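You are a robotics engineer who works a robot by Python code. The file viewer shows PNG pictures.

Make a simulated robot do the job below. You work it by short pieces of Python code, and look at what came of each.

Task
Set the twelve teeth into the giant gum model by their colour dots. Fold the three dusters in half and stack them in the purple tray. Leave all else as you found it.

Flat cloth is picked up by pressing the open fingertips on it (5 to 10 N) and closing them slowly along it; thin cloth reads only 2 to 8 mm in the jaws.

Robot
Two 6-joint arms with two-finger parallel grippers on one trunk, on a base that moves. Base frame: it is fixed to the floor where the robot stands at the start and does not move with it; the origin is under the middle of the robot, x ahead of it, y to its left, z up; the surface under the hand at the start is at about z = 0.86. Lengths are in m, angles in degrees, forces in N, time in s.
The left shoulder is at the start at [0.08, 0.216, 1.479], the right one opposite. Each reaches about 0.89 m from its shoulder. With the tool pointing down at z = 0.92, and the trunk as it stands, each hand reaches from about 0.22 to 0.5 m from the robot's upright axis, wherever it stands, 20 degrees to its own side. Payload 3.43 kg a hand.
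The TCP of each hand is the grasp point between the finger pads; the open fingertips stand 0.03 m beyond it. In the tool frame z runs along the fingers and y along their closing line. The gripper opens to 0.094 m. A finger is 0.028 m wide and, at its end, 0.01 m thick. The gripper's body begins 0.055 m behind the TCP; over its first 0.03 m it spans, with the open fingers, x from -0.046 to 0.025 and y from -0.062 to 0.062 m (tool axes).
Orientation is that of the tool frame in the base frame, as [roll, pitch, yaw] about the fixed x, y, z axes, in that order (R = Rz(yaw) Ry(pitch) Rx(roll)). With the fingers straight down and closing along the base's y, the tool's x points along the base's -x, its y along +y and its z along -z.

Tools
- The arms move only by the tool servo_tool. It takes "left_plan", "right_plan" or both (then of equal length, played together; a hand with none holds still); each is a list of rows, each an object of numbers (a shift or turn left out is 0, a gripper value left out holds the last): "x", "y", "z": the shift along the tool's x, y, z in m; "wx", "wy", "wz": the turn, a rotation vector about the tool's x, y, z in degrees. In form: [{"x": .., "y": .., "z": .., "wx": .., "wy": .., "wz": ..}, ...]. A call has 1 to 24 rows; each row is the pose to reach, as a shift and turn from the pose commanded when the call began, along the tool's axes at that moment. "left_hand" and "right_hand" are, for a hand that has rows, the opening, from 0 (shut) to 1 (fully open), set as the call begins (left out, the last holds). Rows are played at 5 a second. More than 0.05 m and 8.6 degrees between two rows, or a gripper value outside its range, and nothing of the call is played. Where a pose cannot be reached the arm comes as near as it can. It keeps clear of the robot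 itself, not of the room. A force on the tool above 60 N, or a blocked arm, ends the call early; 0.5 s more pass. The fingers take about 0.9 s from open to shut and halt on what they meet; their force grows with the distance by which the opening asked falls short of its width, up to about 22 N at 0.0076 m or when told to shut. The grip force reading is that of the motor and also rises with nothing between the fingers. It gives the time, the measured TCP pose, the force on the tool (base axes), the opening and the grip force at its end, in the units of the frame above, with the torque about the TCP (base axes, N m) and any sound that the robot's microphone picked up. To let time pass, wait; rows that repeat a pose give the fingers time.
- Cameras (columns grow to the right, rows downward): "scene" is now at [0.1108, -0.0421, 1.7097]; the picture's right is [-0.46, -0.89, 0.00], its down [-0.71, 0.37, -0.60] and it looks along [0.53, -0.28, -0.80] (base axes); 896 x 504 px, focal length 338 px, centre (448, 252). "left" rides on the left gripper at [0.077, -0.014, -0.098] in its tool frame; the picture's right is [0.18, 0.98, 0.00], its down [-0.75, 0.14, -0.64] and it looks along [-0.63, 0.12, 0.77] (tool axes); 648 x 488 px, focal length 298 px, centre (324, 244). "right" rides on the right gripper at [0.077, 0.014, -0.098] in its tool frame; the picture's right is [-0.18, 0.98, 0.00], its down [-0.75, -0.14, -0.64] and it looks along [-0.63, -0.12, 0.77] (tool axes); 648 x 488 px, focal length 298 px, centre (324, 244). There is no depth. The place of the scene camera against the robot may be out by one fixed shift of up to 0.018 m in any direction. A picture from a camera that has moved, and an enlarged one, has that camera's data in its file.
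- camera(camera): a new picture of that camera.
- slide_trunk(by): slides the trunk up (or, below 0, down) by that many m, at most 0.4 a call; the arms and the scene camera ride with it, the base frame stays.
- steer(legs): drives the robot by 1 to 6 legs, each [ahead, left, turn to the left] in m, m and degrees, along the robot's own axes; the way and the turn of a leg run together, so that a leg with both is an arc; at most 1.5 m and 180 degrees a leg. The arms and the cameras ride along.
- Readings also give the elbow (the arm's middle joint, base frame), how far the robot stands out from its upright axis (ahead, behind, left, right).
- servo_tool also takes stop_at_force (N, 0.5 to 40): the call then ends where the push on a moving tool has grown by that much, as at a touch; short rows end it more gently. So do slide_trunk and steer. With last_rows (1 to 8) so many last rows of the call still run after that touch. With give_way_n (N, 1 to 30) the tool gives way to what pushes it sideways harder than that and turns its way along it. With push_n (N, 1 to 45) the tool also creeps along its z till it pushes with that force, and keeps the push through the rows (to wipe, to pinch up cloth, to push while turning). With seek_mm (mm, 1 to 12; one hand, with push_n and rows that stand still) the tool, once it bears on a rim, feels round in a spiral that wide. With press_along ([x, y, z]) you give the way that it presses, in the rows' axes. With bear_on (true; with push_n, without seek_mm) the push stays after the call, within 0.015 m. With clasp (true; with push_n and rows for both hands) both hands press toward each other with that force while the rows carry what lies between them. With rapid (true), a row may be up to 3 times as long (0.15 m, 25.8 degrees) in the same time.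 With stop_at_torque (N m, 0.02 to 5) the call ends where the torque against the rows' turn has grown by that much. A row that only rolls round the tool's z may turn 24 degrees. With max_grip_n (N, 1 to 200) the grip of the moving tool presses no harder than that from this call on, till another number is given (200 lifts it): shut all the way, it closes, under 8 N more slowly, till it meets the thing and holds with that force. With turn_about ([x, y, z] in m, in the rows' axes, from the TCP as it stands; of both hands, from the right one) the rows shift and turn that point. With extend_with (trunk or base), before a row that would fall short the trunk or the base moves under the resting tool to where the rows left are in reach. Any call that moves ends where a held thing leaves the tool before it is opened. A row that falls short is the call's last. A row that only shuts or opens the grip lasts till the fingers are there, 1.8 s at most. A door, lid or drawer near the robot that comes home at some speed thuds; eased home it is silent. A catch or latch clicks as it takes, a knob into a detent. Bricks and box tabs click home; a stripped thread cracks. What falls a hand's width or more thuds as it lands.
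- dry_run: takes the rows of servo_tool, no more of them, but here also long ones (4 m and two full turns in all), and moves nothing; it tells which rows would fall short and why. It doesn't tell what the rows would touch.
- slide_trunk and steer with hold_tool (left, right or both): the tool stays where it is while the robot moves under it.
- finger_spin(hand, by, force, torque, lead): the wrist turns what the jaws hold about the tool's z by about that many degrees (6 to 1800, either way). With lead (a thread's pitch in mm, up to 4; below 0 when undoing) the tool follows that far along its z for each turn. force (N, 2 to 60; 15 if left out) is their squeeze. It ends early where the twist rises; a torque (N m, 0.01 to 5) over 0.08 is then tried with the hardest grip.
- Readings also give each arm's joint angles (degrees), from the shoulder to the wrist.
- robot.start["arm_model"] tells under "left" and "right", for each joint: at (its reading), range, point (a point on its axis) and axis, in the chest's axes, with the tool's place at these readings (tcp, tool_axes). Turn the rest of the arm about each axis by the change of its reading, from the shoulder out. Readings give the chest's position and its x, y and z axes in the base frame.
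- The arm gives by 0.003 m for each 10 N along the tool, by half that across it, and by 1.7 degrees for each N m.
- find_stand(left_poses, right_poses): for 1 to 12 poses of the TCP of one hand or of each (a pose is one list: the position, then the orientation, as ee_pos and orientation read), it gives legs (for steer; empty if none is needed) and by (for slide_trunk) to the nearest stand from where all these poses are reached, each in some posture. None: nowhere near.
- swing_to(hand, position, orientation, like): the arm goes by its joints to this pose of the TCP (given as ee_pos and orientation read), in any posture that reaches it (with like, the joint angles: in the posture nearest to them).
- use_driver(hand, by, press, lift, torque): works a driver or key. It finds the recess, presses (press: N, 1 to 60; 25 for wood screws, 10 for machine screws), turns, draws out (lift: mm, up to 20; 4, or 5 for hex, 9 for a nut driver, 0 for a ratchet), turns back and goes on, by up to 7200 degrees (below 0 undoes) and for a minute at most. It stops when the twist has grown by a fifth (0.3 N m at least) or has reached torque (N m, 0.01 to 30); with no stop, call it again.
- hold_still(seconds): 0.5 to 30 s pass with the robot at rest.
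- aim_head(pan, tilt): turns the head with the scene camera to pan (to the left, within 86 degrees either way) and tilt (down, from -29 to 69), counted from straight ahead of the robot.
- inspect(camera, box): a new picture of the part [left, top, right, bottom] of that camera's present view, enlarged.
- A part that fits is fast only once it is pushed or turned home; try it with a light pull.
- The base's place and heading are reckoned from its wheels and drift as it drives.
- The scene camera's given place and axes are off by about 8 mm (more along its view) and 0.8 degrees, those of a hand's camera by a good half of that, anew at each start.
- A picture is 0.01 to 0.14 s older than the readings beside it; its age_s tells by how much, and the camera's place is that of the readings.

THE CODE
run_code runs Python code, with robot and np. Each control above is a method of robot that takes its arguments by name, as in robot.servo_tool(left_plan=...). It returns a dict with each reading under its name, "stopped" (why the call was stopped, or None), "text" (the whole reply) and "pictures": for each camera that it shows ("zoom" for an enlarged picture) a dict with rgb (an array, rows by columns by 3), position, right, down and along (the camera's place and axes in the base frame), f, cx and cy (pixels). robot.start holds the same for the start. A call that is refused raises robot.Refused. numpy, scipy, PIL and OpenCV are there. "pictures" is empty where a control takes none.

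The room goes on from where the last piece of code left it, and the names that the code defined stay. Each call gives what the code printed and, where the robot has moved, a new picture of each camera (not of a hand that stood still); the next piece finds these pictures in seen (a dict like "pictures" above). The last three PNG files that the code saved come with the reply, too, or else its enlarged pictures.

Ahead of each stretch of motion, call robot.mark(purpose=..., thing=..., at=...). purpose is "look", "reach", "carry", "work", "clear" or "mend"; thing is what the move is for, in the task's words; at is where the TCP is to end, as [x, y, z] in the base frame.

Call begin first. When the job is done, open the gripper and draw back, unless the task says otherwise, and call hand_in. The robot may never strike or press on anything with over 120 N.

Request:
begin()

```text
The code runs in /workdir/runs/start0.
t: 0.0
left_ee_pos: [0.5227, -0.0992, 1.0872]
left_orientation: [180.0, 0.0, 180.0]
left_wrist_force: [0.0, 0.0, 0.0]
left_torque: [0.0, 0.0, 0.0]
left_gripper_width: 0.0938
left_gripper_force: 0.1
left_joint angles: [-35.4, 34.6, 0.0, 78.5, 0.0, -113.1, 35.4]
left_elbow: [0.273, 0.079, 1.202]
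right_ee_pos: [0.2965, -0.451, 1.0033]
right_orientation: [180.0, 0.1, 180.0]
right_wrist_force: [0.0, 0.0, 0.0]
right_torque: [0.0, 0.0, 0.0]
right_gripper_width: 0.0938
right_gripper_force: 0.0
right_joint angles: [47.5, -3.7, 0.0, 117.4, 0.1, -113.6, -47.5]
right_elbow: [0.089, -0.226, 1.115]
trunk travel left (down, up): [-0.81, 0.03]
robot x, y, heading: [0.0005, -0.0024, 0.2]
stands out: [0.58, 0.33, 0.31, 0.51]
chest position: [0.0003, -0.0002, 1.4788]
chest axes: [[1.0, 0.0, -0.0002], [0.0, 1.0, 0.0001], [0.0002, -0.0001, 1.0]]
head pan, tilt: [-27.5, 53.4]
at 0 s; pictures: scene, right, left
```

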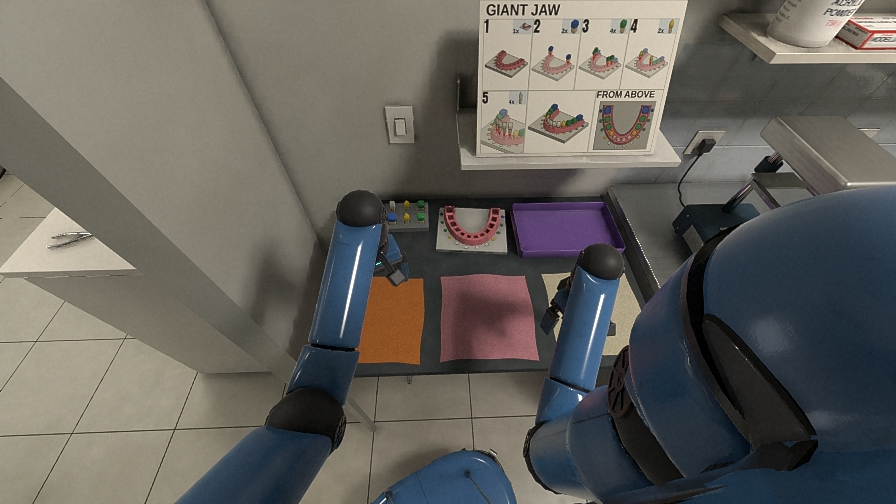

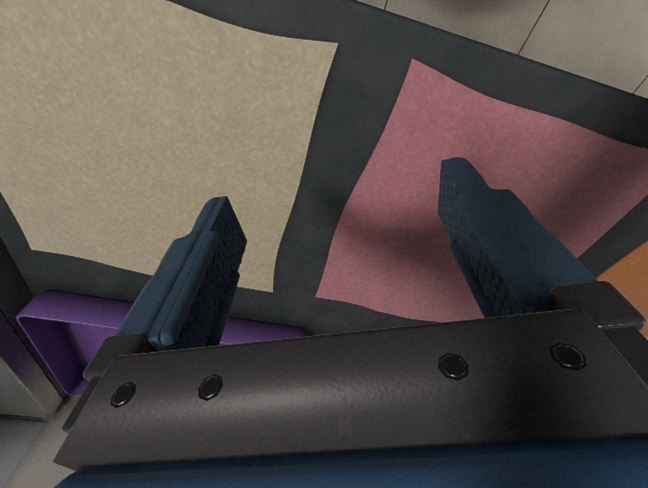

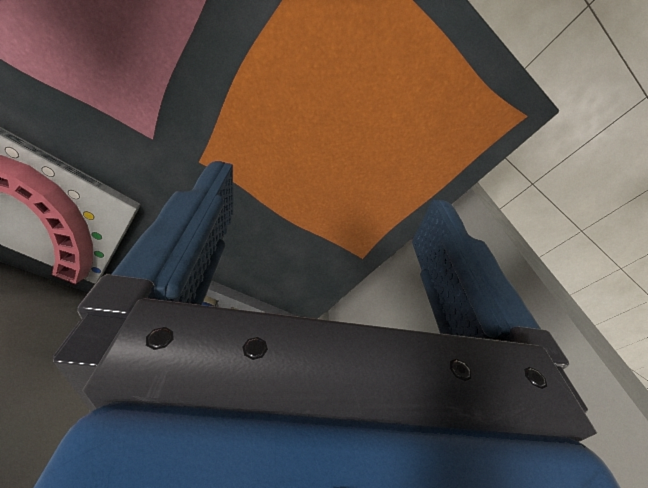

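```python
print(robot.start.keys())
for k,v in robot.start.items():
    if k not in('pictures','text'): print(k,v)
for k,p in robot.start['pictures'].items():
    print(k,{a:b for a,b in p.items() if a!='rgb'})
r=robot.inspect(camera='scene',box=[470,0,690,165])
r=robot.inspect(camera='scene',box=[370,180,520,265])
```

```text
dict_keys(['stopped', 'text', 't', 'left_ee_pos', 'left_orientation', 'left_wrist_force', 'left_torque', 'left_gripper_width', 'left_gripper_force', 'left_joint angles', 'left_elbow', 'right_ee_pos', 'right_orientation', 'right_wrist_force', 'right_torque', 'right_gripper_width', 'right_gripper_force', 'right_joint angles', 'right_elbow', 'trunk travel left (down, up)', 'robot x, y, heading', 'stands out', 'chest position', 'chest axes', 'head pan, tilt', 'pictures', 'arm_model'])
stopped None
t 0.0
left_ee_pos [0.5227, -0.0992, 1.0872]
left_orientation [180.0, 0.0, 180.0]
left_wrist_force [0.0, 0.0, 0.0]
left_torque [0.0, 0.0, 0.0]
left_gripper_width 0.0938
left_gripper_force 0.1
left_joint angles [-35.4, 34.6, 0.0, 78.5, 0.0, -113.1, 35.4]
left_elbow [0.273, 0.079, 1.202]
right_ee_pos [0.2965, -0.451, 1.0033]
right_orientation [180.0, 0.1, 180.0]
right_wrist_force [0.0, 0.0, 0.0]
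right_torque [0.0, 0.0, 0.0]
right_gripper_width 0.0938
right_gripper_force 0.0
right_joint angles [47.5, -3.7, 0.0, 117.4, 0.1, -113.6, -47.5]
right_elbow [0.089, -0.226, 1.115]
trunk travel left (down, up) [-0.81, 0.03]
robot x, y, heading [0.0005, -0.0024, 0.2]
stands out [0.58, 0.33, 0.31, 0.51]
chest position [0.0003, -0.0002, 1.4788]
chest axes [[1.0, 0.0, -0.0002], [0.0, 1.0, 0.0001], [0.0002, -0.0001, 1.0]]
head pan, tilt [-27.5, 53.4]
arm_model {'left': {'at': [-35.41, 34.61, 0.0, 78.54, 0.02, -113.13, 35.45], 'range': [[-107.0, 107.0], [-66.0, 124.0], [0.0, 0.0], [2.0, 147.0], [-164.0, 164.0], [-115.0, 115.0], [-172.0, 172.0]], 'point': [[0.0797, 0.2158, 0.1021], [0.0797, 0.2158, 0.0002], [0.1301, 0.18, -0.0893], [0.2724, 0.0788, -0.277], [0.3604, 0.0162, -0.2711], [0.5222, -0.0988, -0.1861], [0.5222, -0.0988, -0.2561]], 'axis': [[-0.0002, 0.0001, 1.0], [-0.5794, -0.815, 0.0], [0.0, 0.0, 0.0], [-0.5794, -0.815, 0.0], [-0.7493, 0.5327, -0.3934], [-0.5795, -0.8149, 0.0003], [-0.0003, 0.0006, 1.0]], 'slides': [False, False, False, False, False, False, False], 'tcp': [0.5223, -0.0989, -0.3911], 'tool_axes': [[-1.0, -0.0005, -0.0003], [-0.0005, 1.0, -0.0006], [0.0003, -0.0006, -1.0]]}, 'right': {'at': [47.46, -3.7, 0.0, 117.4, 0.1, -113.57, -47.46], 'range': [[-107.0, 107.0], [-66.0, 124.0], [0.0, 0.0], [2.0, 147.0], [-164.0, 164.0], [-115.0, 115.0], [-172.0, 172.0]], 'point': [[0.0797, -0.2155, 0.1021], [0.0797, -0.2155, 0.0002], [0.075, -0.2103, -0.1083], [0.0889, -0.2255, -0.3638], [0.1619, -0.305, -0.3568], [0.2956, -0.4507, -0.27], [0.2958, -0.4507, -0.34]], 'axis': [[0.0002, -0.0001, -1.0], [-0.7368, -0.6761, -0.0001], [0.0, 0.0, 0.0], [-0.7368, -0.6761, -0.0001], [0.619, -0.6746, 0.4021], [-0.7363, -0.6766, -0.0016], [0.0028, -0.0007, -1.0]], 'slides': [False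, False, False, False, False, False, False], 'tcp': [0.2962, -0.4508, -0.475], 'tool_axes': [[-1.0, -0.0007, -0.0028], [-0.0006, 1.0, -0.0007], [0.0028, -0.0007, -1.0]]}}
scene {'position': array([ 0.1108, -0.0421,  1.7097]), 'right': array([-0.4621, -0.8868,  0.    ]), 'down': array([-0.7122,  0.3711, -0.5959]), 'along': array([ 0.5284, -0.2754, -0.8031]), 'f': 338.1, 'cx': 448.0, 'cy': 252.0, 'age_s': 0.031}
right {'position': array([ 0.2191, -0.4368,  1.102 ]), 'right': array([ 1.844e-01,  9.828e-01, -7.000e-04]), 'down': array([ 0.7522, -0.1407,  0.6437]), 'along': array([ 0.6326, -0.1191, -0.7653]), 'f': 297.8, 'cx': 324.0, 'cy': 244.0, 'age_s': 0.022}
left {'position': array([ 0.4455, -0.1142,  1.1862]), 'right': array([-1.839e-01,  9.829e-01, -9.000e-04]), 'down': array([0.7541, 0.1417, 0.6413]), 'along': array([ 0.6305,  0.1172, -0.7673]), 'f': 297.8, 'cx': 324.0, 'cy': 244.0, 'age_s': 0.027}
at 0 s; pictures: 002_zoom.png, 003_zoom.png
```

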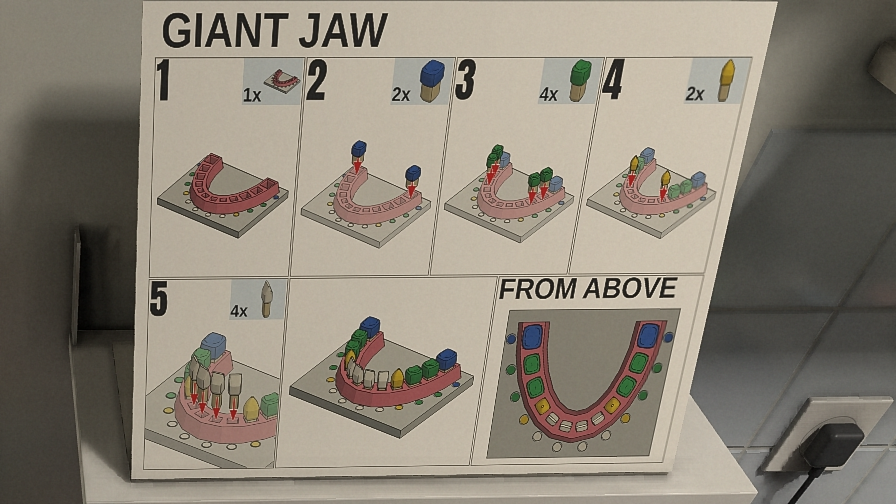

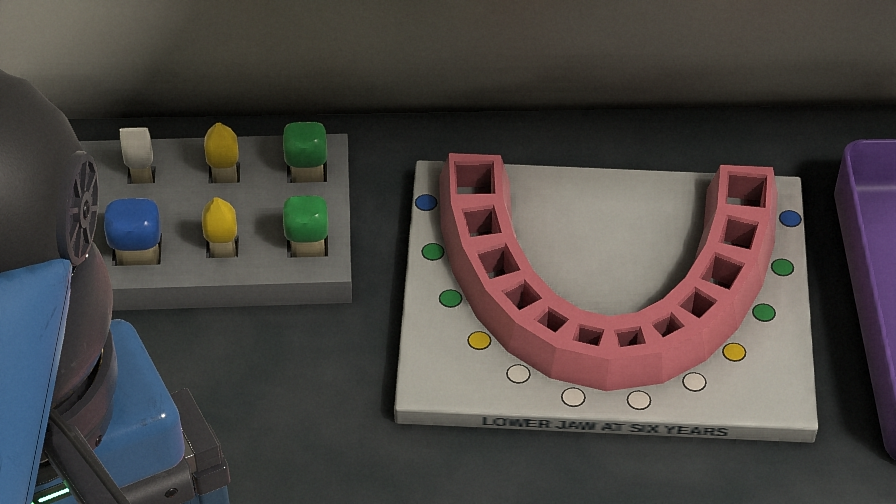

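```python
r=robot.inspect(camera='scene',box=[530,10,680,95])
r=robot.inspect(camera='scene',box=[470,85,590,160])
r=robot.inspect(camera='scene',box=[585,85,665,155])
```

```text
at 0 s; pictures: 004_zoom.png, 005_zoom.png, 006_zoom.png
```

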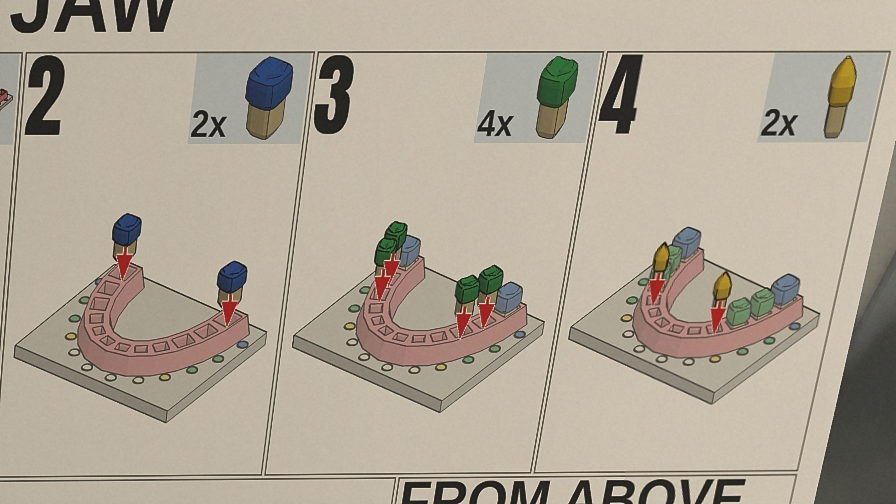

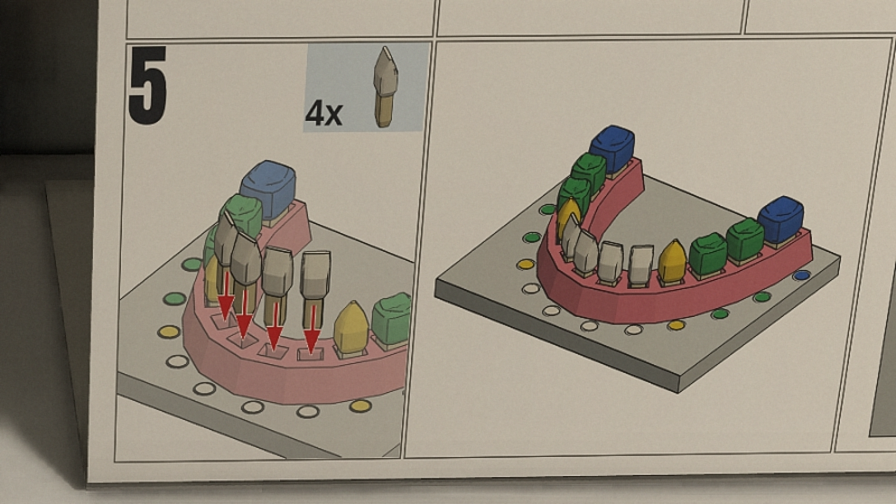

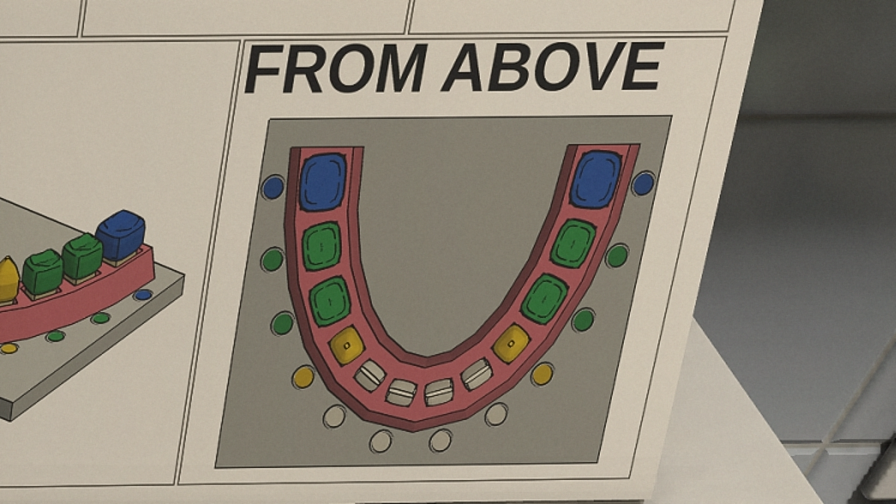

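```python
import cv2, os
from PIL import Image
from scipy.spatial.transform import Rotation as Rot
np.set_printoptions(precision=4,suppress=True,linewidth=160)
def ray(p,u,v):
    d=np.array(p['along'])+np.array(p['right'])*(u-p['cx'])/p['f']+np.array(p['down'])*(v-p['cy'])/p['f']
    return d
def onz(p,u,v,z):
    d=ray(p,u,v); o=np.array(p['position']); return o+d*(z-o[2])/d[2]
def proj(p,X):
    X=np.asarray(X,float)-np.array(p['position'])
    a=X@np.array(p['along'])
    return np.stack([p['cx']+p['f']*(X@np.array(p['right']))/a,p['cy']+p['f']*(X@np.array(p['down']))/a],-1)
def tri(obs):
    A=np.zeros((3,3));b=np.zeros(3)
    for p,u,v in obs:
        d=ray(p,u,v);d/=np.linalg.norm(d);M=np.eye(3)-np.outer(d,d);A+=M;b+=M@np.array(p['position'])
    X=np.linalg.solve(A,b)
    return X,[np.round(proj(p,X)-[u,v],1) for p,u,v in obs]
def save(name,img): Image.fromarray(np.asarray(img).astype(np.uint8)).save(name)
S0=robot.start['pictures']
sc=S0['scene']
for n,(u,v) in dict(tabFL=(300,378),tabFM=(470,374),tabFR=(600,370),tabBL=(380,200),tabBR=(610,195),pk1=(441,276),pk2=(525,275),pk3=(539,360),pk4=(440,361),or2=(423,278),or3=(420,364),cr1=(542,274),mod1=(437,250),mod2=(507,253),tr1=(512,203),tr2=(606,202),tr3=(625,251),tr4=(520,254)).items():
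    print(n,onz(sc,u,v,0.86))
print(tri([(sc,441,276),(S0['left'],154,138)]))
print(tri([(sc,525,275),(S0['right'],316,297)]))
print(tri([(sc,539,360),(S0['right'],412,59)]))
print(tri([(sc,423,278),(S0['left'],199,162)]))
print(tri([(sc,542,274),(S0['right'],273,292)]))
z1=robot.inspect(camera='scene',box=[280,170,680,395])['pictures']['zoom']
print({a:b for a,b in z1.items() if a!='rgb'}, z1['rgb'].shape)
```

```text
tabFL [0.4964 0.166  0.86  ]
tabFM [ 0.3122 -0.2083  0.86  ]
tabFR [ 0.1714 -0.4997  0.86  ]
tabBL [ 0.9837 -0.2262  0.86  ]
tabBR [ 0.6272 -0.9646  0.86  ]
pk1 [ 0.6007 -0.274   0.86  ]
pk2 [ 0.4882 -0.4975  0.86  ]
pk3 [ 0.2618 -0.3804  0.86  ]
pk4 [ 0.3752 -0.1572  0.86  ]
or2 [ 0.6191 -0.2236  0.86  ]
or3 [ 0.3917 -0.1092  0.86  ]
cr1 [ 0.4677 -0.5445  0.86  ]
mod1 [ 0.6928 -0.3064  0.86  ]
mod2 [ 0.5813 -0.4951  0.86  ]
tr1 [ 0.7559 -0.6314  0.86  ]
tr2 [ 0.6073 -0.9271  0.86  ]
tr3 [ 0.4168 -0.8276  0.86  ]
tr4 [ 0.5593 -0.5288  0.86  ]
(array([ 0.5933, -0.2705,  0.8721]), [array([0. , 0.1]), array([-0.2,  0.3])])
(array([ 0.4841, -0.4939,  0.873 ]), [array([ 0.6, -0.9]), array([ 2. , -1.9])])
(array([ 0.264 , -0.3822,  0.8559]), [array([-0.3, -0.5]), array([-0. , -2.4])])
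(array([ 0.5974, -0.2159,  0.8978]), [array([ 0. , -0.3]), array([ 0.4, -0.8])])
(array([ 0.4617, -0.5383,  0.8774]), [array([ 0.8, -0.9]), array([ 2.6, -1.9])])
{'position': array([ 0.1108, -0.0421,  1.7097]), 'right': array([-0.4621, -0.8868,  0.    ]), 'down': array([-0.7122,  0.3711, -0.5959]), 'along': array([ 0.5284, -0.2754, -0.8031]), 'f': 757.3, 'cx': 376.3, 'cy': 183.7, 'age_s': 0.031} (504, 896, 3)
at 0 s; pictures: 007_zoom.png
```

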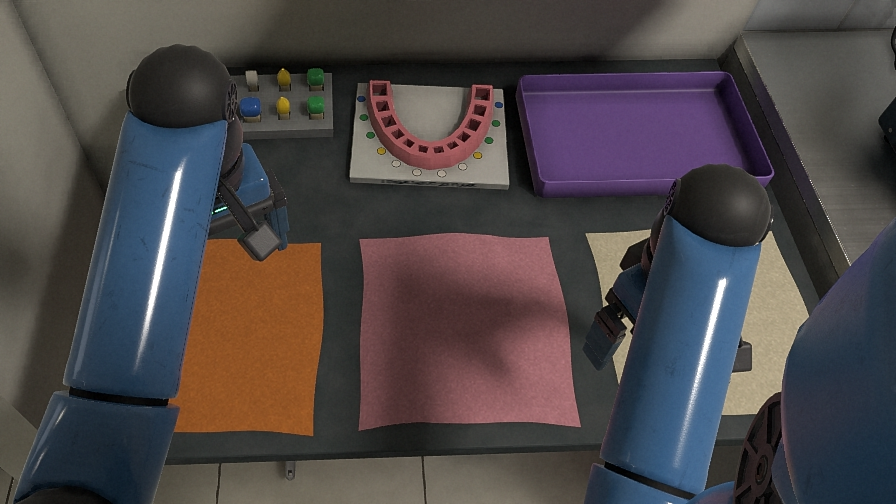

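```python
TH=np.radians(-26.0)
A_=np.array([np.cos(TH),np.sin(TH),0]);B_=np.array([-np.sin(TH),np.cos(TH),0]);Z_=np.array([0,0,1.])
RT=np.stack([A_,B_,Z_],1)
def toT(X): return np.asarray(X)@RT
def toB(X): return np.asarray(X)@RT.T
for n,(u,v) in dict(tabFL=(300,378),tabFM=(470,374),tabFR=(600,370),tabBL=(380,200),tabBR=(610,195),pk1=(441,276),pk2=(525,275),pk3=(539,360),pk4=(440,361),or2=(423,278),or3=(420,364),cr1=(542,274),mod1=(437,250),mod2=(507,253),tr1=(512,203),tr2=(606,202),tr3=(625,251),tr4=(520,254),rackFR=(429,231),rackBR=(428,203)).items():
    print(n,toT(onz(sc,u,v,0.86)))
def ona(p,u,v,a):
    d=toT(ray(p,u,v));o=toT(p['position']);return o+d*(a-o[0])/d[0]
print('shelf back left',ona(sc,457,112,0.985))
zs=ona(sc,457,112,0.985)[2]
print([toT(onz(sc,u,v,zs)) for u,v in[(462,165),(680,161),(476,155),(655,153)]])
print('L',toT(robot.start['left_ee_pos']),'R',toT(robot.start['right_ee_pos']))
print('floor',[toT(onz(sc,u,v,0)) for u,v in[(374,428),(409,383),(470,450),(200,373),(290,375),(500,460),(400,480)]])
r=robot.inspect(camera='scene',box=[260,330,600,504])
r=robot.inspect(camera='scene',box=[420,60,720,230])
r=robot.inspect(camera='scene',box=[150,100,450,420])
```

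```text
tabFL [0.3734 0.3668 0.86  ]
tabFM [ 0.372  -0.0504  0.86  ]
tabFR [ 0.3731 -0.374   0.86  ]
tabBL [0.9833 0.2279 0.86  ]
tabBR [ 0.9866 -0.5921  0.86  ]
pk1 [0.66   0.0171 0.86  ]
pk2 [ 0.6569 -0.2331  0.86  ]
pk3 [ 0.402  -0.2272  0.86  ]
pk4 [0.4062 0.0232 0.86  ]
or2 [0.6544 0.0704 0.86  ]
or3 [0.3999 0.0735 0.86  ]
cr1 [ 0.659  -0.2844  0.86  ]
mod1 [0.757  0.0283 0.86  ]
mod2 [ 0.7395 -0.1901  0.86  ]
tr1 [ 0.9562 -0.2361  0.86  ]
tr2 [ 0.9523 -0.5671  0.86  ]
tr3 [ 0.7374 -0.5611  0.86  ]
tr4 [ 0.7345 -0.2301  0.86  ]
rackFR [0.8357 0.0539 0.86  ]
rackBR [0.964  0.0583 0.86  ]
shelf back left [ 0.985  -0.0373  1.1896]
[array([ 0.7593, -0.0395,  1.1896]), array([ 0.7602, -0.5619,  1.1896]), array([ 0.7958, -0.0755,  1.1896]), array([ 0.7919, -0.514 ,  1.1896])]
L [0.5133 0.14   1.0872] R [ 0.4642 -0.2754  1.0033]
floor [array([0.3999, 0.3394, 0.    ]), array([0.5937, 0.1888, 0.    ]), array([ 0.3017, -0.0908,  0.    ]), array([0.6695, 1.2303, 0.    ]), array([0.6478, 0.7802, 0.    ]), array([ 0.2608, -0.218 ,  0.    ]), array([0.2004, 0.21  , 0.    ])]
at 0 s; pictures: 008_zoom.png, 009_zoom.png, 010_zoom.png
```

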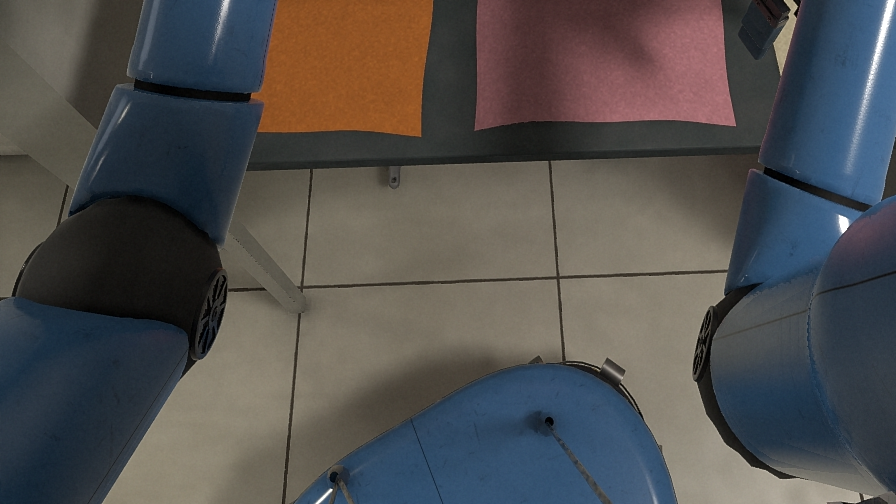

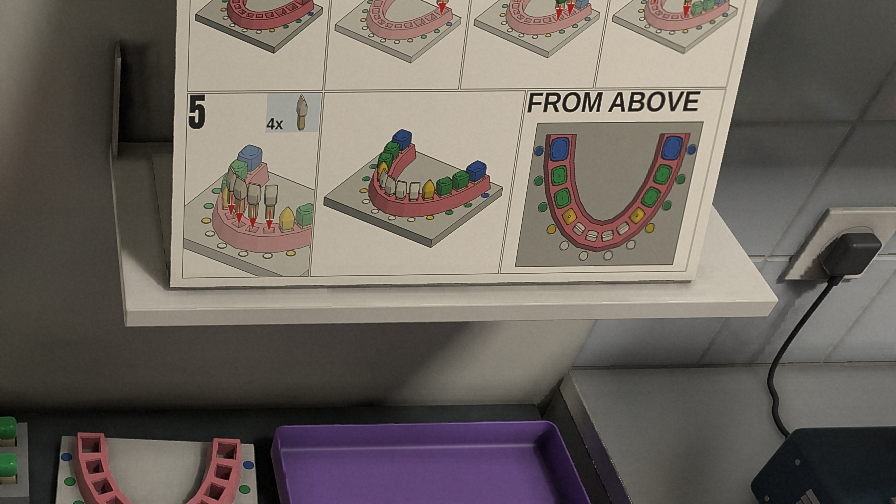

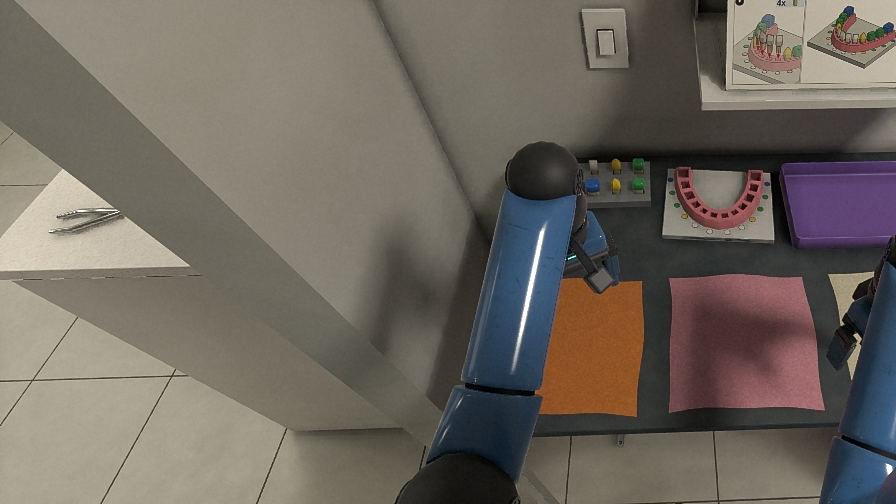

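```python
DB={}
def zoom(name,cam,box):
    p=robot.inspect(camera=cam,box=[int(b) for b in box])['pictures']['zoom']; DB[name]=p; return p
zoom('s0_gum','scene',[370,180,520,265]); zoom('s0_shelfL','scene',[380,90,530,175]); zoom('s0_shelfR','scene',[590,110,740,195]); zoom('s0_tab','scene',[340,350,490,435]); zoom('s0_all','scene',[280,170,680,395])
zoom('s0_tray','scene',[490,180,640,265])
def ori(R): return list(Rot.from_matrix(R).as_euler('xyz',degrees=True))
def Rof(o): return Rot.from_euler('xyz',o,degrees=True).as_matrix()
P=[list(toB([a,b,z]))+[180,0,180-26+y] for a,b,z,y in [(0.92,0.3,0.95,90),(0.92,0.08,0.95,90),(0.9,-0.16,0.95,0),(0.78,-0.08,0.95,90)]]
print(robot.find_stand(left_poses=P)['text'])
for n in ['s0_shelfL','s0_shelfR','s0_tab']: save(n+'.png',DB[n]['rgb'])
```

```text
legs: None
by: None
at 0 s; pictures: scene, s0_shelfL.png, s0_shelfR.png, s0_tab.png
```

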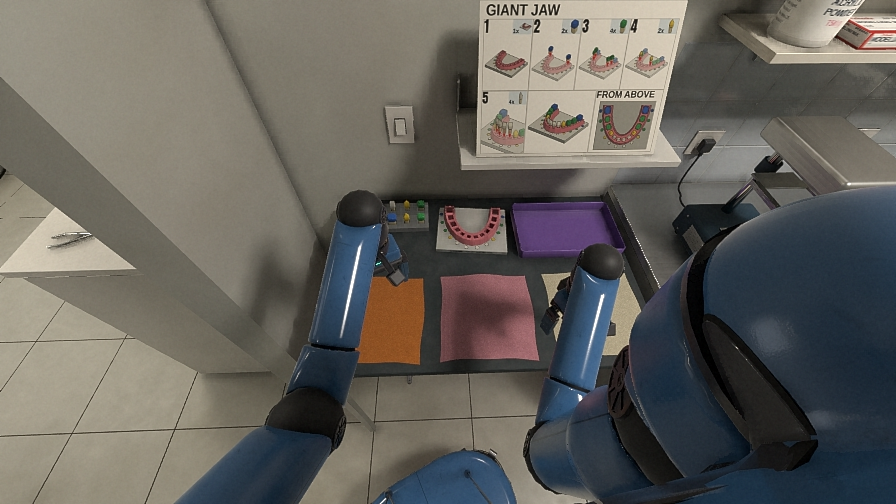

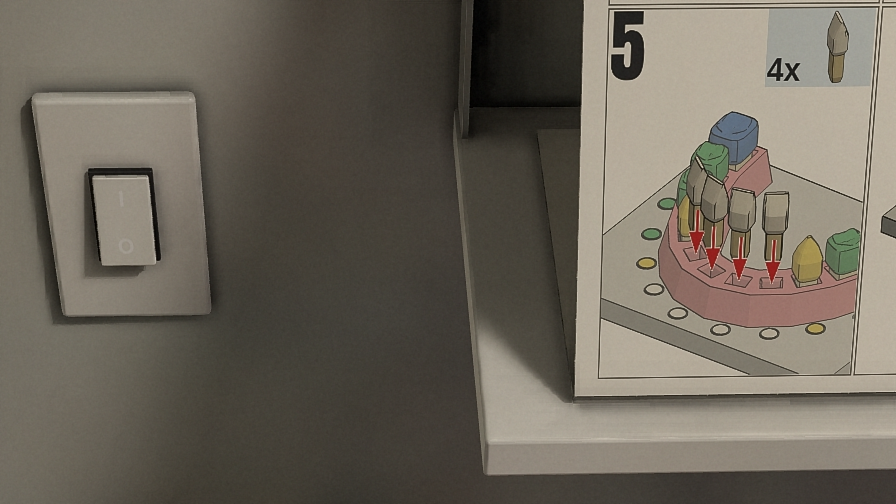

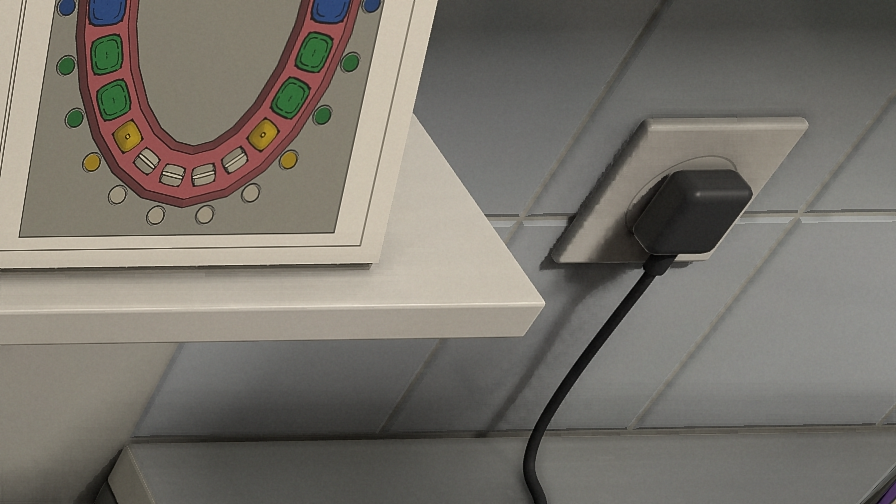

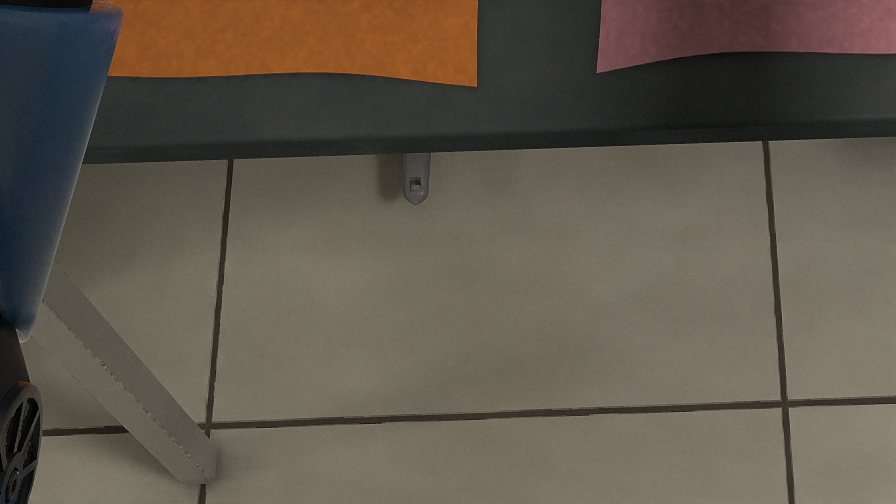

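```python
from scipy.optimize import least_squares
AM=robot.start['arm_model']
def fk(h,q,full=False):
    m=AM[h];R=np.eye(3);t=np.zeros(3);pts=[]
    for i in range(7):
        p=np.array(m['point'][i]);pts.append(R@p+t)
        ax=np.array(m['axis'][i],float)
        if np.linalg.norm(ax)<.5: continue
        Ri=Rot.from_rotvec(ax/np.linalg.norm(ax)*np.radians(q[i]-m['at'][i])).as_matrix()
        t=R@(p-Ri@p)+t;R=R@Ri
    P=R@np.array(m['tcp'])+t;Rt=R@np.array(m['tool_axes']).T
    return (P,Rt,pts) if full else (P,Rt)
def ik(h,P,R,q0=None):
    m=AM[h];idx=[0,1,3,4,5,6];rg=np.array(m['range'])[idx]
    q0=np.array(m['at'] if q0 is None else q0,float)
    def f(x):
        q=np.zeros(7);q[idx]=x;p,r=fk(h,q)
        return np.r_[(p-P)*1000,np.degrees(Rot.from_matrix(r@R.T).as_rotvec())*2]
    s=least_squares(f,np.clip(q0[idx],rg[:,0]+.1,rg[:,1]-.1),bounds=(rg[:,0],rg[:,1]))
    q=np.zeros(7);q[idx]=s.x;return q,np.linalg.norm(s.fun)
ST=dict(robot.start)
def upd(r):
    for k,v in r.items():
        if k not in('pictures',): ST[k]=v
    return r
def pose(h): return np.array(ST[h+'_ee_pos']),Rof(ST[h+'_orientation'])
def row(P0,R0,P,R):
    d=R0.T@(np.asarray(P)-P0);w=np.degrees(Rot.from_matrix(R0.T@R).as_rotvec())
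    return dict(x=float(d[0]),y=float(d[1]),z=float(d[2]),wx=float(w[0]),wy=float(w[1]),wz=float(w[2]))
P0,R0=pose('left')
for x,z in [(0.6,0.95),(0.66,0.95),(0.7,0.95),(0.74,0.95),(0.25,0.89)]:
    P=np.array([x,0.216,z])
    print(x,z,ik('left',P-np.array(ST['chest position']),R0))
    print(robot.dry_run(left_plan=[row(P0,R0,P,R0)])['text'])
for p in P if False else [list(toB([a,b,z]))+[180,0,180-26+y] for a,b,z,y in [(0.92,0.3,0.95,0),(0.92,0.08,0.95,0),(0.9,-0.16,0.95,0),(0.78,-0.08,0.95,0),(0.85,-0.4,0.92,0)]]:
    print(p,robot.find_stand(left_poses=[p])['text'])
```

```text
0.6 0.95 (array([  0.0515,  27.6165,   0.    ,  65.4162,  -0.0075, -93.0455,  -0.048 ]), np.float64(1.448819820197069e-13))
every row is in reach
0.66 0.95 (array([  0.0461,  42.0697,   0.    ,  40.1011,  -0.0077, -82.1835,  -0.041 ]), np.float64(1.640536710700612e-13))
every row is in reach
0.7 0.95 (array([  0.0432,  56.0459,   0.    ,  12.4837,  -0.0085, -65.0363,  -0.0354]), np.float64(8.38767711979337))
left hand would fall short: row 1 (row 1: the arm is stretched; short by 0.025 m and 0.0 degrees; the last pose is in reach with the trunk moved by -0.05 m; with extend_with the robot looks for a place from which the rows are in reach)
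0.74 0.95 (array([  0.0407,  56.2251,   0.    ,  12.4844,  -0.0088, -57.2197,  -0.0319]), np.float64(28.397613101710792))
left hand would fall short: row 1 (row 1: the arm is stretched; short by 0.085 m and 0.0 degrees; the last pose is in reach with the trunk moved by -0.15 m; with extend_with the robot looks for a place from which the rows are in reach)
0.25 0.89 (array([  0.1606, -29.4339,   0.    , 117.0517,  -0.0076, -87.6306,  -0.1563]), np.float64(3.2472061330295973e-13))
every row is in reach
[np.float64(0.9584018666319569), np.float64(-0.1336632411562011), np.float64(0.95), 180, 0, 154] legs: [[0.15, -0.075, 0.0], [0.0, 0.0, -60.0]]
by: -0.2
[np.float64(0.8619602143383599), np.float64(-0.33139793134201784), np.float64(0.95), 180, 0, 154] legs: [[0.15, -0.15, 0.0], [0.0, 0.0, -90.0]]
by: -0.1
[np.float64(0.7387752581829979), np.float64(-0.5383410795180364), np.float64(0.95), 180, 0, 154] legs: [[0.15, -0.15, 0.0], [0.0, 0.0, -90.0]]
by: -0.1
[np.float64(0.6659896643702241), np.float64(-0.41383301819941376), np.float64(0.95), 180, 0, 154] legs: [[0.15, -0.225, 0.0], [0.0, 0.0, -30.0]]
by: -0.1
[np.float64(0.588626480638661), np.float64(-0.7321330932903827), np.float64(0.92), 180, 0, 154] legs: [[0.075, -0.3, 0.0], [0.0, 0.0, -90.0]]
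by: -0.1
at 0 s; pictures: scene
```

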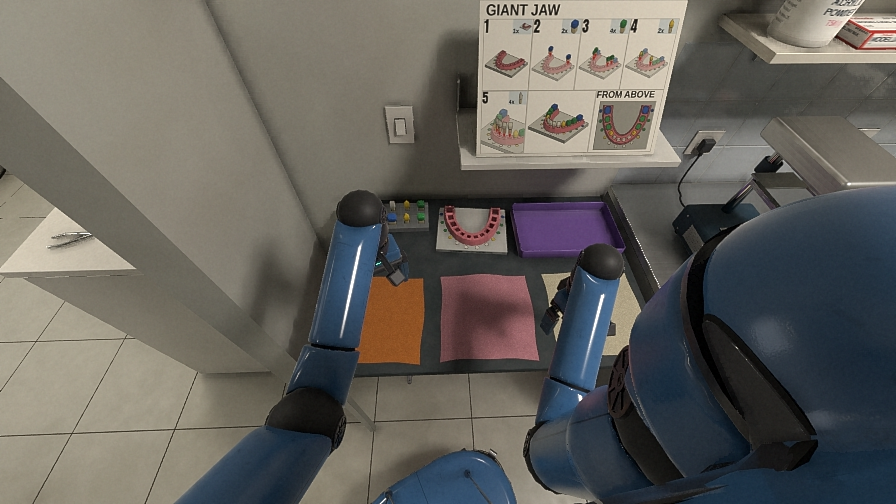

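```python
def leg_to(xy,head):
    x,y,h=ST['robot x, y, heading'];h0=np.radians(h);dth=np.radians(head-h)
    d=np.array([[np.cos(h0),np.sin(h0)],[-np.sin(h0),np.cos(h0)]])@(np.array(xy[:2])-[x,y])
    if abs(dth)>1e-3:
        V=np.array([[np.sin(dth),-(1-np.cos(dth))],[1-np.cos(dth),np.sin(dth)]])/dth
        d=np.linalg.solve(V,d)
    return [float(d[0]),float(d[1]),float(head-h)]
lg=leg_to(toB([0.10,-0.11,0]),-26);print(lg)
robot.mark(purpose='reach',thing='teeth in the rack',at=[float(v) for v in toB([0.623,-0.209,1.087])])
r=upd(robot.steer(legs=[lg]));print(r['text'])
r=upd(robot.aim_head(pan=5,tilt=48));print(r['text'])
```

```text
[0.07206903912604126, -0.12869300458524027, -26.2]
t: 2.3
left_ee_pos: [0.4638, -0.4624, 1.0867]
left_orientation: [179.9, 0.0, 153.9]
left_wrist_force: [0.4, 0.8, 0.5]
left_torque: [-0.04, 0.04, -0.13]
left_gripper_width: 0.0938
left_gripper_force: 0.0
left_joint angles: [-35.4, 34.6, 0.0, 78.5, 0.0, -113.1, 35.4]
left_elbow: [0.318, -0.191, 1.202]
right_ee_pos: [0.1057, -0.6784, 1.0023]
right_orientation: [179.9, 0.1, 153.9]
right_wrist_force: [0.6, 0.1, -0.5]
right_torque: [0.01, 0.15, 0.08]
right_gripper_width: 0.0938
right_gripper_force: 0.1
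right_joint angles: [47.5, -3.7, 0.0, 117.4, 0.1, -113.6, -47.5]
right_elbow: [0.019, -0.383, 1.115]
trunk travel left (down, up): [-0.81, 0.03]
robot x, y, heading: [0.0376, -0.1386, -26.2]
stands out: [0.58, 0.4, 0.34, 0.52]
chest position: [0.0384, -0.1439, 1.4787]
chest axes: [[0.8976, -0.4408, -0.0008], [0.4408, 0.8976, 0.0019], [-0.0001, -0.0021, 1.0]]
head pan, tilt: [-27.5, 53.4]
t: 3.7
left_ee_pos: [0.4641, -0.4603, 1.0872]
left_orientation: [-180.0, 0.0, 153.9]
left_wrist_force: [-0.1, 1.3, 0.8]
left_torque: [-0.09, -0.1, -0.06]
left_gripper_width: 0.0938
left_gripper_force: 0.0
left_joint angles: [-35.4, 34.6, 0.0, 78.5, 0.0, -113.1, 35.4]
left_elbow: [0.318, -0.19, 1.202]
right_ee_pos: [0.106, -0.6765, 1.0032]
right_orientation: [-180.0, 0.1, 153.9]
right_wrist_force: [0.5, -0.5, -0.5]
right_torque: [0.13, 0.08, -0.02]
right_gripper_width: 0.0938
right_gripper_force: 0.0
right_joint angles: [47.5, -3.7, 0.0, 117.4, 0.1, -113.6, -47.5]
right_elbow: [0.019, -0.383, 1.115]
trunk travel left (down, up): [-0.81, 0.03]
robot x, y, heading: [0.0376, -0.1383, -26.1]
stands out: [0.58, 0.4, 0.34, 0.51]
chest position: [0.0387, -0.1413, 1.4788]
chest axes: [[0.8977, -0.4406, -0.0003], [0.4406, 0.8977, 0.0003], [0.0001, -0.0004, 1.0]]
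head pan, tilt: [5.1, 47.9]
at 4 s; pictures: scene, right, left
```

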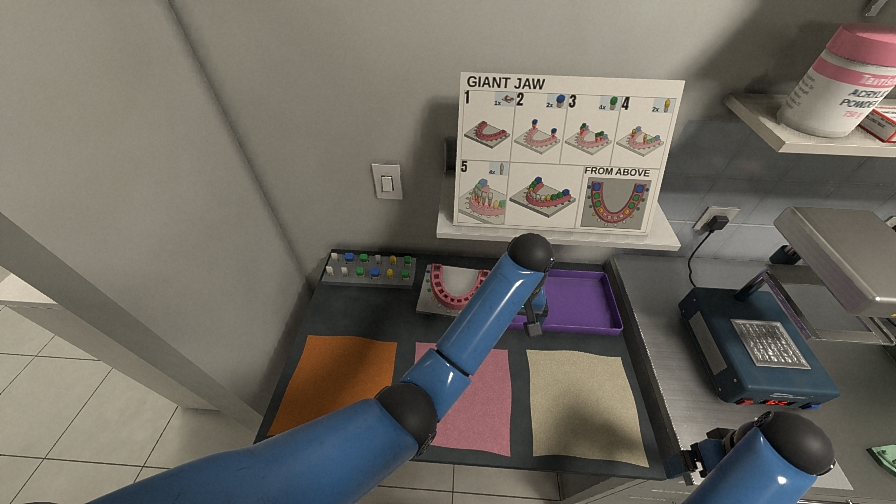

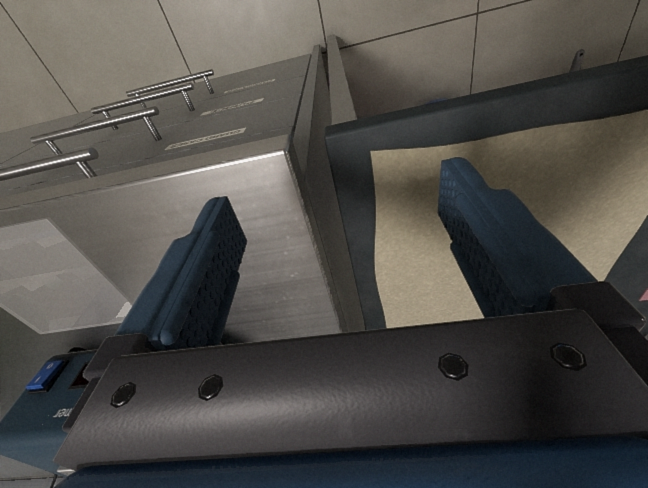

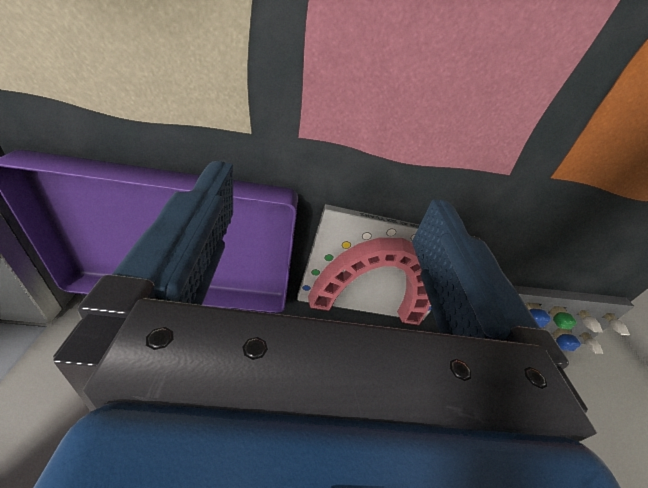

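```python
DB['s1']=seen['scene'];DB['l1']=seen['left'];DB['r1']=seen['right']
zoom('s1_rack','scene',[300,225,450,310]);zoom('s1_shelfL','scene',[365,160,515,245]);zoom('s1_shelfR','scene',[600,180,750,265]);zoom('s1_all','scene',[240,230,700,490])
zoom('l1_gum','left',[290,190,450,330])
for n in ['s1_rack','s1_shelfL','s1_shelfR']: save(n+'.png',DB[n]['rgb'])
```

```text
at 4 s; pictures: s1_rack.png, s1_shelfL.png, s1_shelfR.png
```

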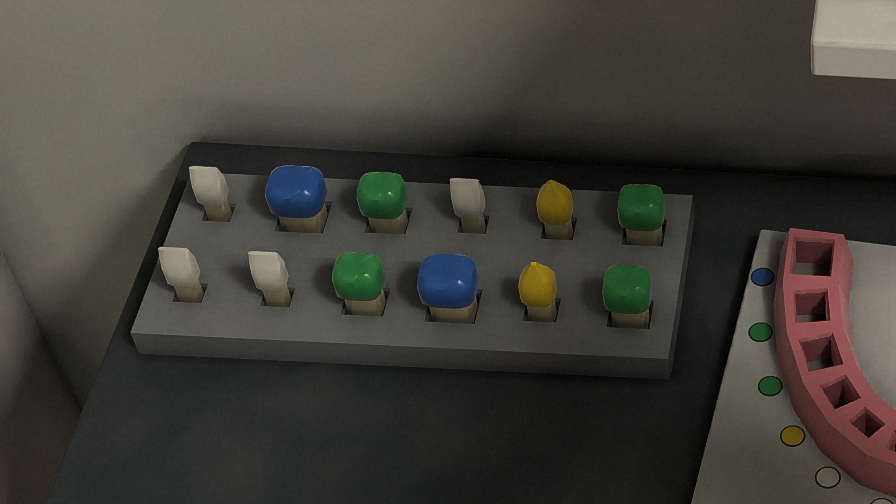

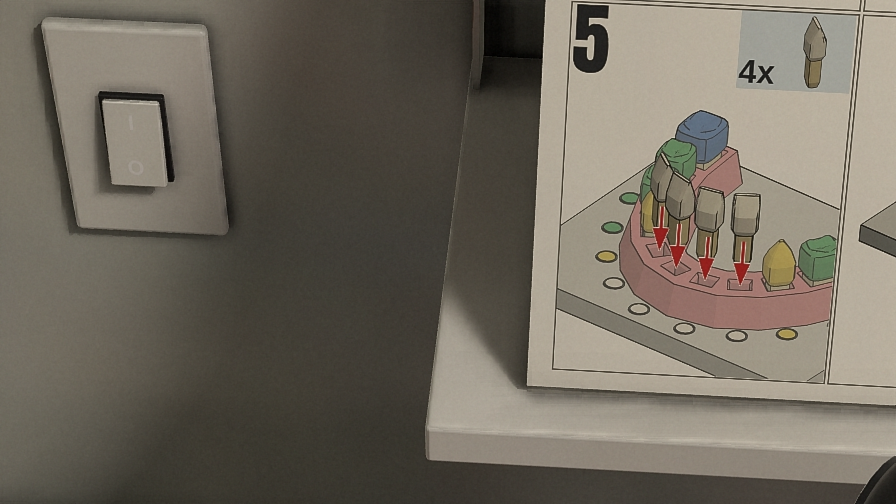

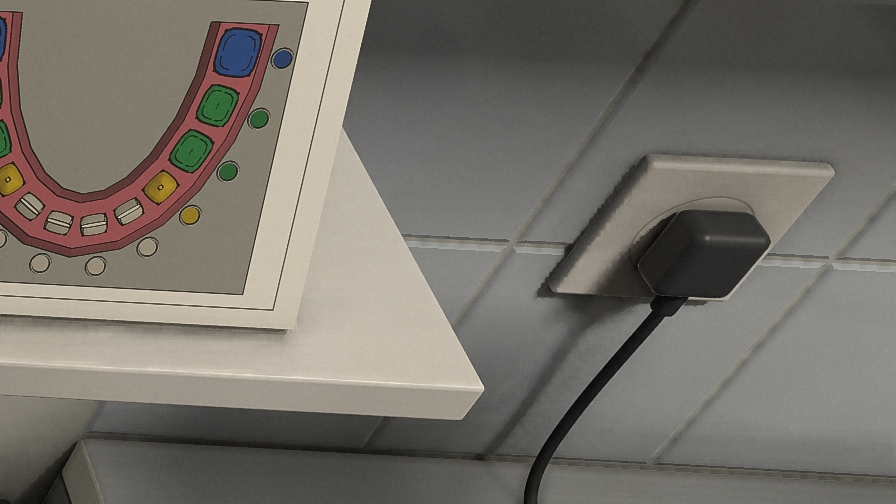

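```python
def triT(*o):
    X,e=tri([(DB[n],u,v) for n,u,v in o]);return np.round(toT(X),4),e
print('shelf FL top',triT(('s0_shelfL',485,441),('s1_shelfL',426,426)))
print('shelf FL bot',triT(('s0_shelfL',484,474),('s1_shelfL',427,460)))
print('shelf FR top',triT(('s0_shelfR',544,302),('s1_shelfR',484,388)))
print('shelf FR bot',triT(('s0_shelfR',526,336),('s1_shelfR',463,419)))
print('switch',triT(('s0_shelfL',211,314),('s1_shelfL',228,234)),triT(('s0_shelfL',33,94),('s1_shelfL',42,18)))
print('rack FR bot',triT(('s0_gum',352,302),('s1_rack',668,378)))
print('rack FR top',triT(('s0_gum',352,283),('s1_rack',671,358)))
print('rack BR top',triT(('s0_gum',347,134),('s1_rack',693,195)))
print('gum BL top',triT(('s0_gum',449,154),('s1_rack',790,229)))
print('blue dot',triT(('s0_gum',426,202),('s1_rack',762,276)))
print('yellow tip',triT(('s0_gum',218,198),('s1_rack',535,263)))
for n,(u,v) in dict(tabFL=(253,443),tabFR=(668,478),tabBL=(331,250),cL=(610,256),or1=(307,336),or2=(397,342)).items(): print(n,toT(onz(DB['s1'],u,v,0.86)))
print('counter corner',triT(('r1',287,152),('s1',691,481)))
print('wall corner',toT(onz(DB['s1'],220,410,0)),toT(onz(DB['s1'],180,408,0)))
```

```text
shelf FL top (array([ 0.7263, -0.0344,  1.2196]), [array([-1.9, -3. ]), array([1.8, 3.4])])
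shelf FL bot (array([ 0.7236, -0.0345,  1.2057]), [array([-1.4, -2.1]), array([1.3, 2.4])])
shelf FR top (array([ 0.7394, -0.542 ,  1.209 ]), [array([-7. , -4.8]), array([7.9, 6.2])])
shelf FR bot (array([ 0.7378, -0.542 ,  1.1941]), [array([-7.9, -5.6]), array([9. , 7.2])])
switch (array([0.9348, 0.0825, 1.1292]), [array([-1.5, -2.6]), array([1.3, 2.8])]) (array([0.931 , 0.1494, 1.2429]), [array([-1.3, -2.6]), array([1.1, 2.6])])
rack FR bot (array([0.7991, 0.0533, 0.9058]), [array([-1.9, -2.6]), array([1.7, 3. ])])
rack FR top (array([0.8089, 0.0531, 0.9095]), [array([-1.7, -2.4]), array([1.5, 2.7])])
rack BR top (array([0.9069, 0.056 , 0.921 ]), [array([-1.5, -2.2]), array([1.4, 2.5])])
gum BL top (array([0.8761, 0.0004, 0.9353]), [array([-1.6, -2.2]), array([1.4, 2.5])])
blue dot (array([0.859 , 0.0134, 0.9168]), [array([-1.7, -2.4]), array([1.6, 2.7])])
yellow tip (array([0.8246, 0.1189, 0.959 ]), [array([-1.2, -1.7]), array([1. , 1.9])])
tabFL [0.3778 0.3554 0.86  ]
tabFR [ 0.3897 -0.5584  0.86  ]
tabBL [0.9713 0.367  0.86  ]
cL [ 1.0254 -0.5828  0.86  ]
or1 [0.6477 0.3306 0.86  ]
or2 [0.6513 0.0766 0.86  ]
counter corner (array([ 0.3862, -0.585 ,  0.902 ]), [array([ 2.3, -9.9]), array([ 1.1, -3.2])])
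wall corner [0.6543 1.0384 0.    ] [0.6464 1.2361 0.    ]
at 4 s; pictures: none, as the robot has not moved
```

```python
s1=DB['s1']
print('wall corner',ona(s1,170,0,0.985),ona(s1,310,290,0.985))
def onb(p,u,v,b):
    d=toT(ray(p,u,v));o=toT(p['position']);return o+d*(b-o[1])/d[1]
bw=ona(s1,310,290,0.985)[1]
print('wall end',onb(s1,0,212,bw),onb(s1,258,418,bw))
print('wrist px',proj(sc,[0.5227,-0.0992,1.0872+0.205]),proj(sc,[0.4455,-0.1142,1.1862]))
g=DB['s0_gum']
def height(p,top,bot,z0):
    X=toT(onz(p,*bot,z0));return ona(p,*top,X[0]),X
print('rack h',height(g,(352,283),(352,302),0.86))
print('plate h',height(g,(394,410),(395,425),0.86))
print('gum h',height(g,(608,352),(608,390),0.872))
zg=0.90
for n,(u,v) in dict(L6=(476,178),L5=(482,221),L4=(497,262),L3=(521,296),L2=(553,321),L1=(589,335),R1=(628,337),R2=(666,325),R3=(698,303),R4=(723,270),R5=(739,232),R6=(747,188)).items(): print(n,toT(onz(g,u,v,zg)))
k=DB['s1_rack']
print('rack corners',[toT(onz(k,u,v,0.876)) for u,v in[(133,332),(671,358),(693,195)]])
for u,v in [(188,302),(276,306),(363,315),(451,322),(540,322),(629,328),(217,221),(301,232),(386,233),(472,233),(557,239),(642,245)]: print(toT(onz(k,u,v,0.876)))
print('shelf',ona(DB['s1_shelfL'],468,58,0.985))
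zoom('s1_hand','scene',[490,225,580,345])
zoom('s1_rack2','scene',[350,245,425,290])
```

```text
wall corner [0.985  0.5106 1.5579] [0.985  0.5315 0.5868]
wall end [0.5175 0.5315 1.4158] [0.5009 0.5315 0.5622]
wrist px [364.9401 212.9045] [398.295  277.6527]
rack h (array([0.836 , 0.0538, 0.8761]), array([0.836 , 0.0546, 0.86  ]))
plate h (array([0.7505, 0.0314, 0.8732]), array([0.7505, 0.0313, 0.86  ]))
gum h (array([ 0.7616, -0.0796,  0.9041]), array([ 0.7616, -0.0815,  0.872 ]))
L6 [ 0.8901 -0.0155  0.9   ]
L5 [ 0.8579 -0.0178  0.9   ]
L4 [ 0.8281 -0.0249  0.9   ]
L3 [ 0.8039 -0.0367  0.9   ]
L2 [ 0.7864 -0.0528  0.9   ]
L1 [ 0.7764 -0.071   0.9   ]
R1 [ 0.7746 -0.0912  0.9   ]
R2 [ 0.7821 -0.1117  0.9   ]
R3 [ 0.7966 -0.1298  0.9   ]
R4 [ 0.8192 -0.1453  0.9   ]
R5 [ 0.8462 -0.1568  0.9   ]
R6 [ 0.8785 -0.1647  0.9   ]
rack corners [array([0.8272, 0.3451, 0.876 ]), array([0.8348, 0.0607, 0.876 ]), array([0.9471, 0.066 , 0.876 ])]
[0.8492 0.3226 0.876 ]
[0.8506 0.2752 0.876 ]
[0.8487 0.2275 0.876 ]
[0.8481 0.18   0.876 ]
[0.8521 0.1332 0.876 ]
[0.8522 0.0857 0.876 ]
[0.9058 0.3246 0.876 ]
[0.902  0.2763 0.876 ]
[0.9053 0.2296 0.876 ]
[0.9094 0.1826 0.876 ]
[0.9091 0.1353 0.876 ]
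[0.9089 0.0883 0.876 ]
shelf [ 0.985  -0.0237  1.198 ]
at 4 s; pictures: 038_zoom.png, 039_zoom.png
```

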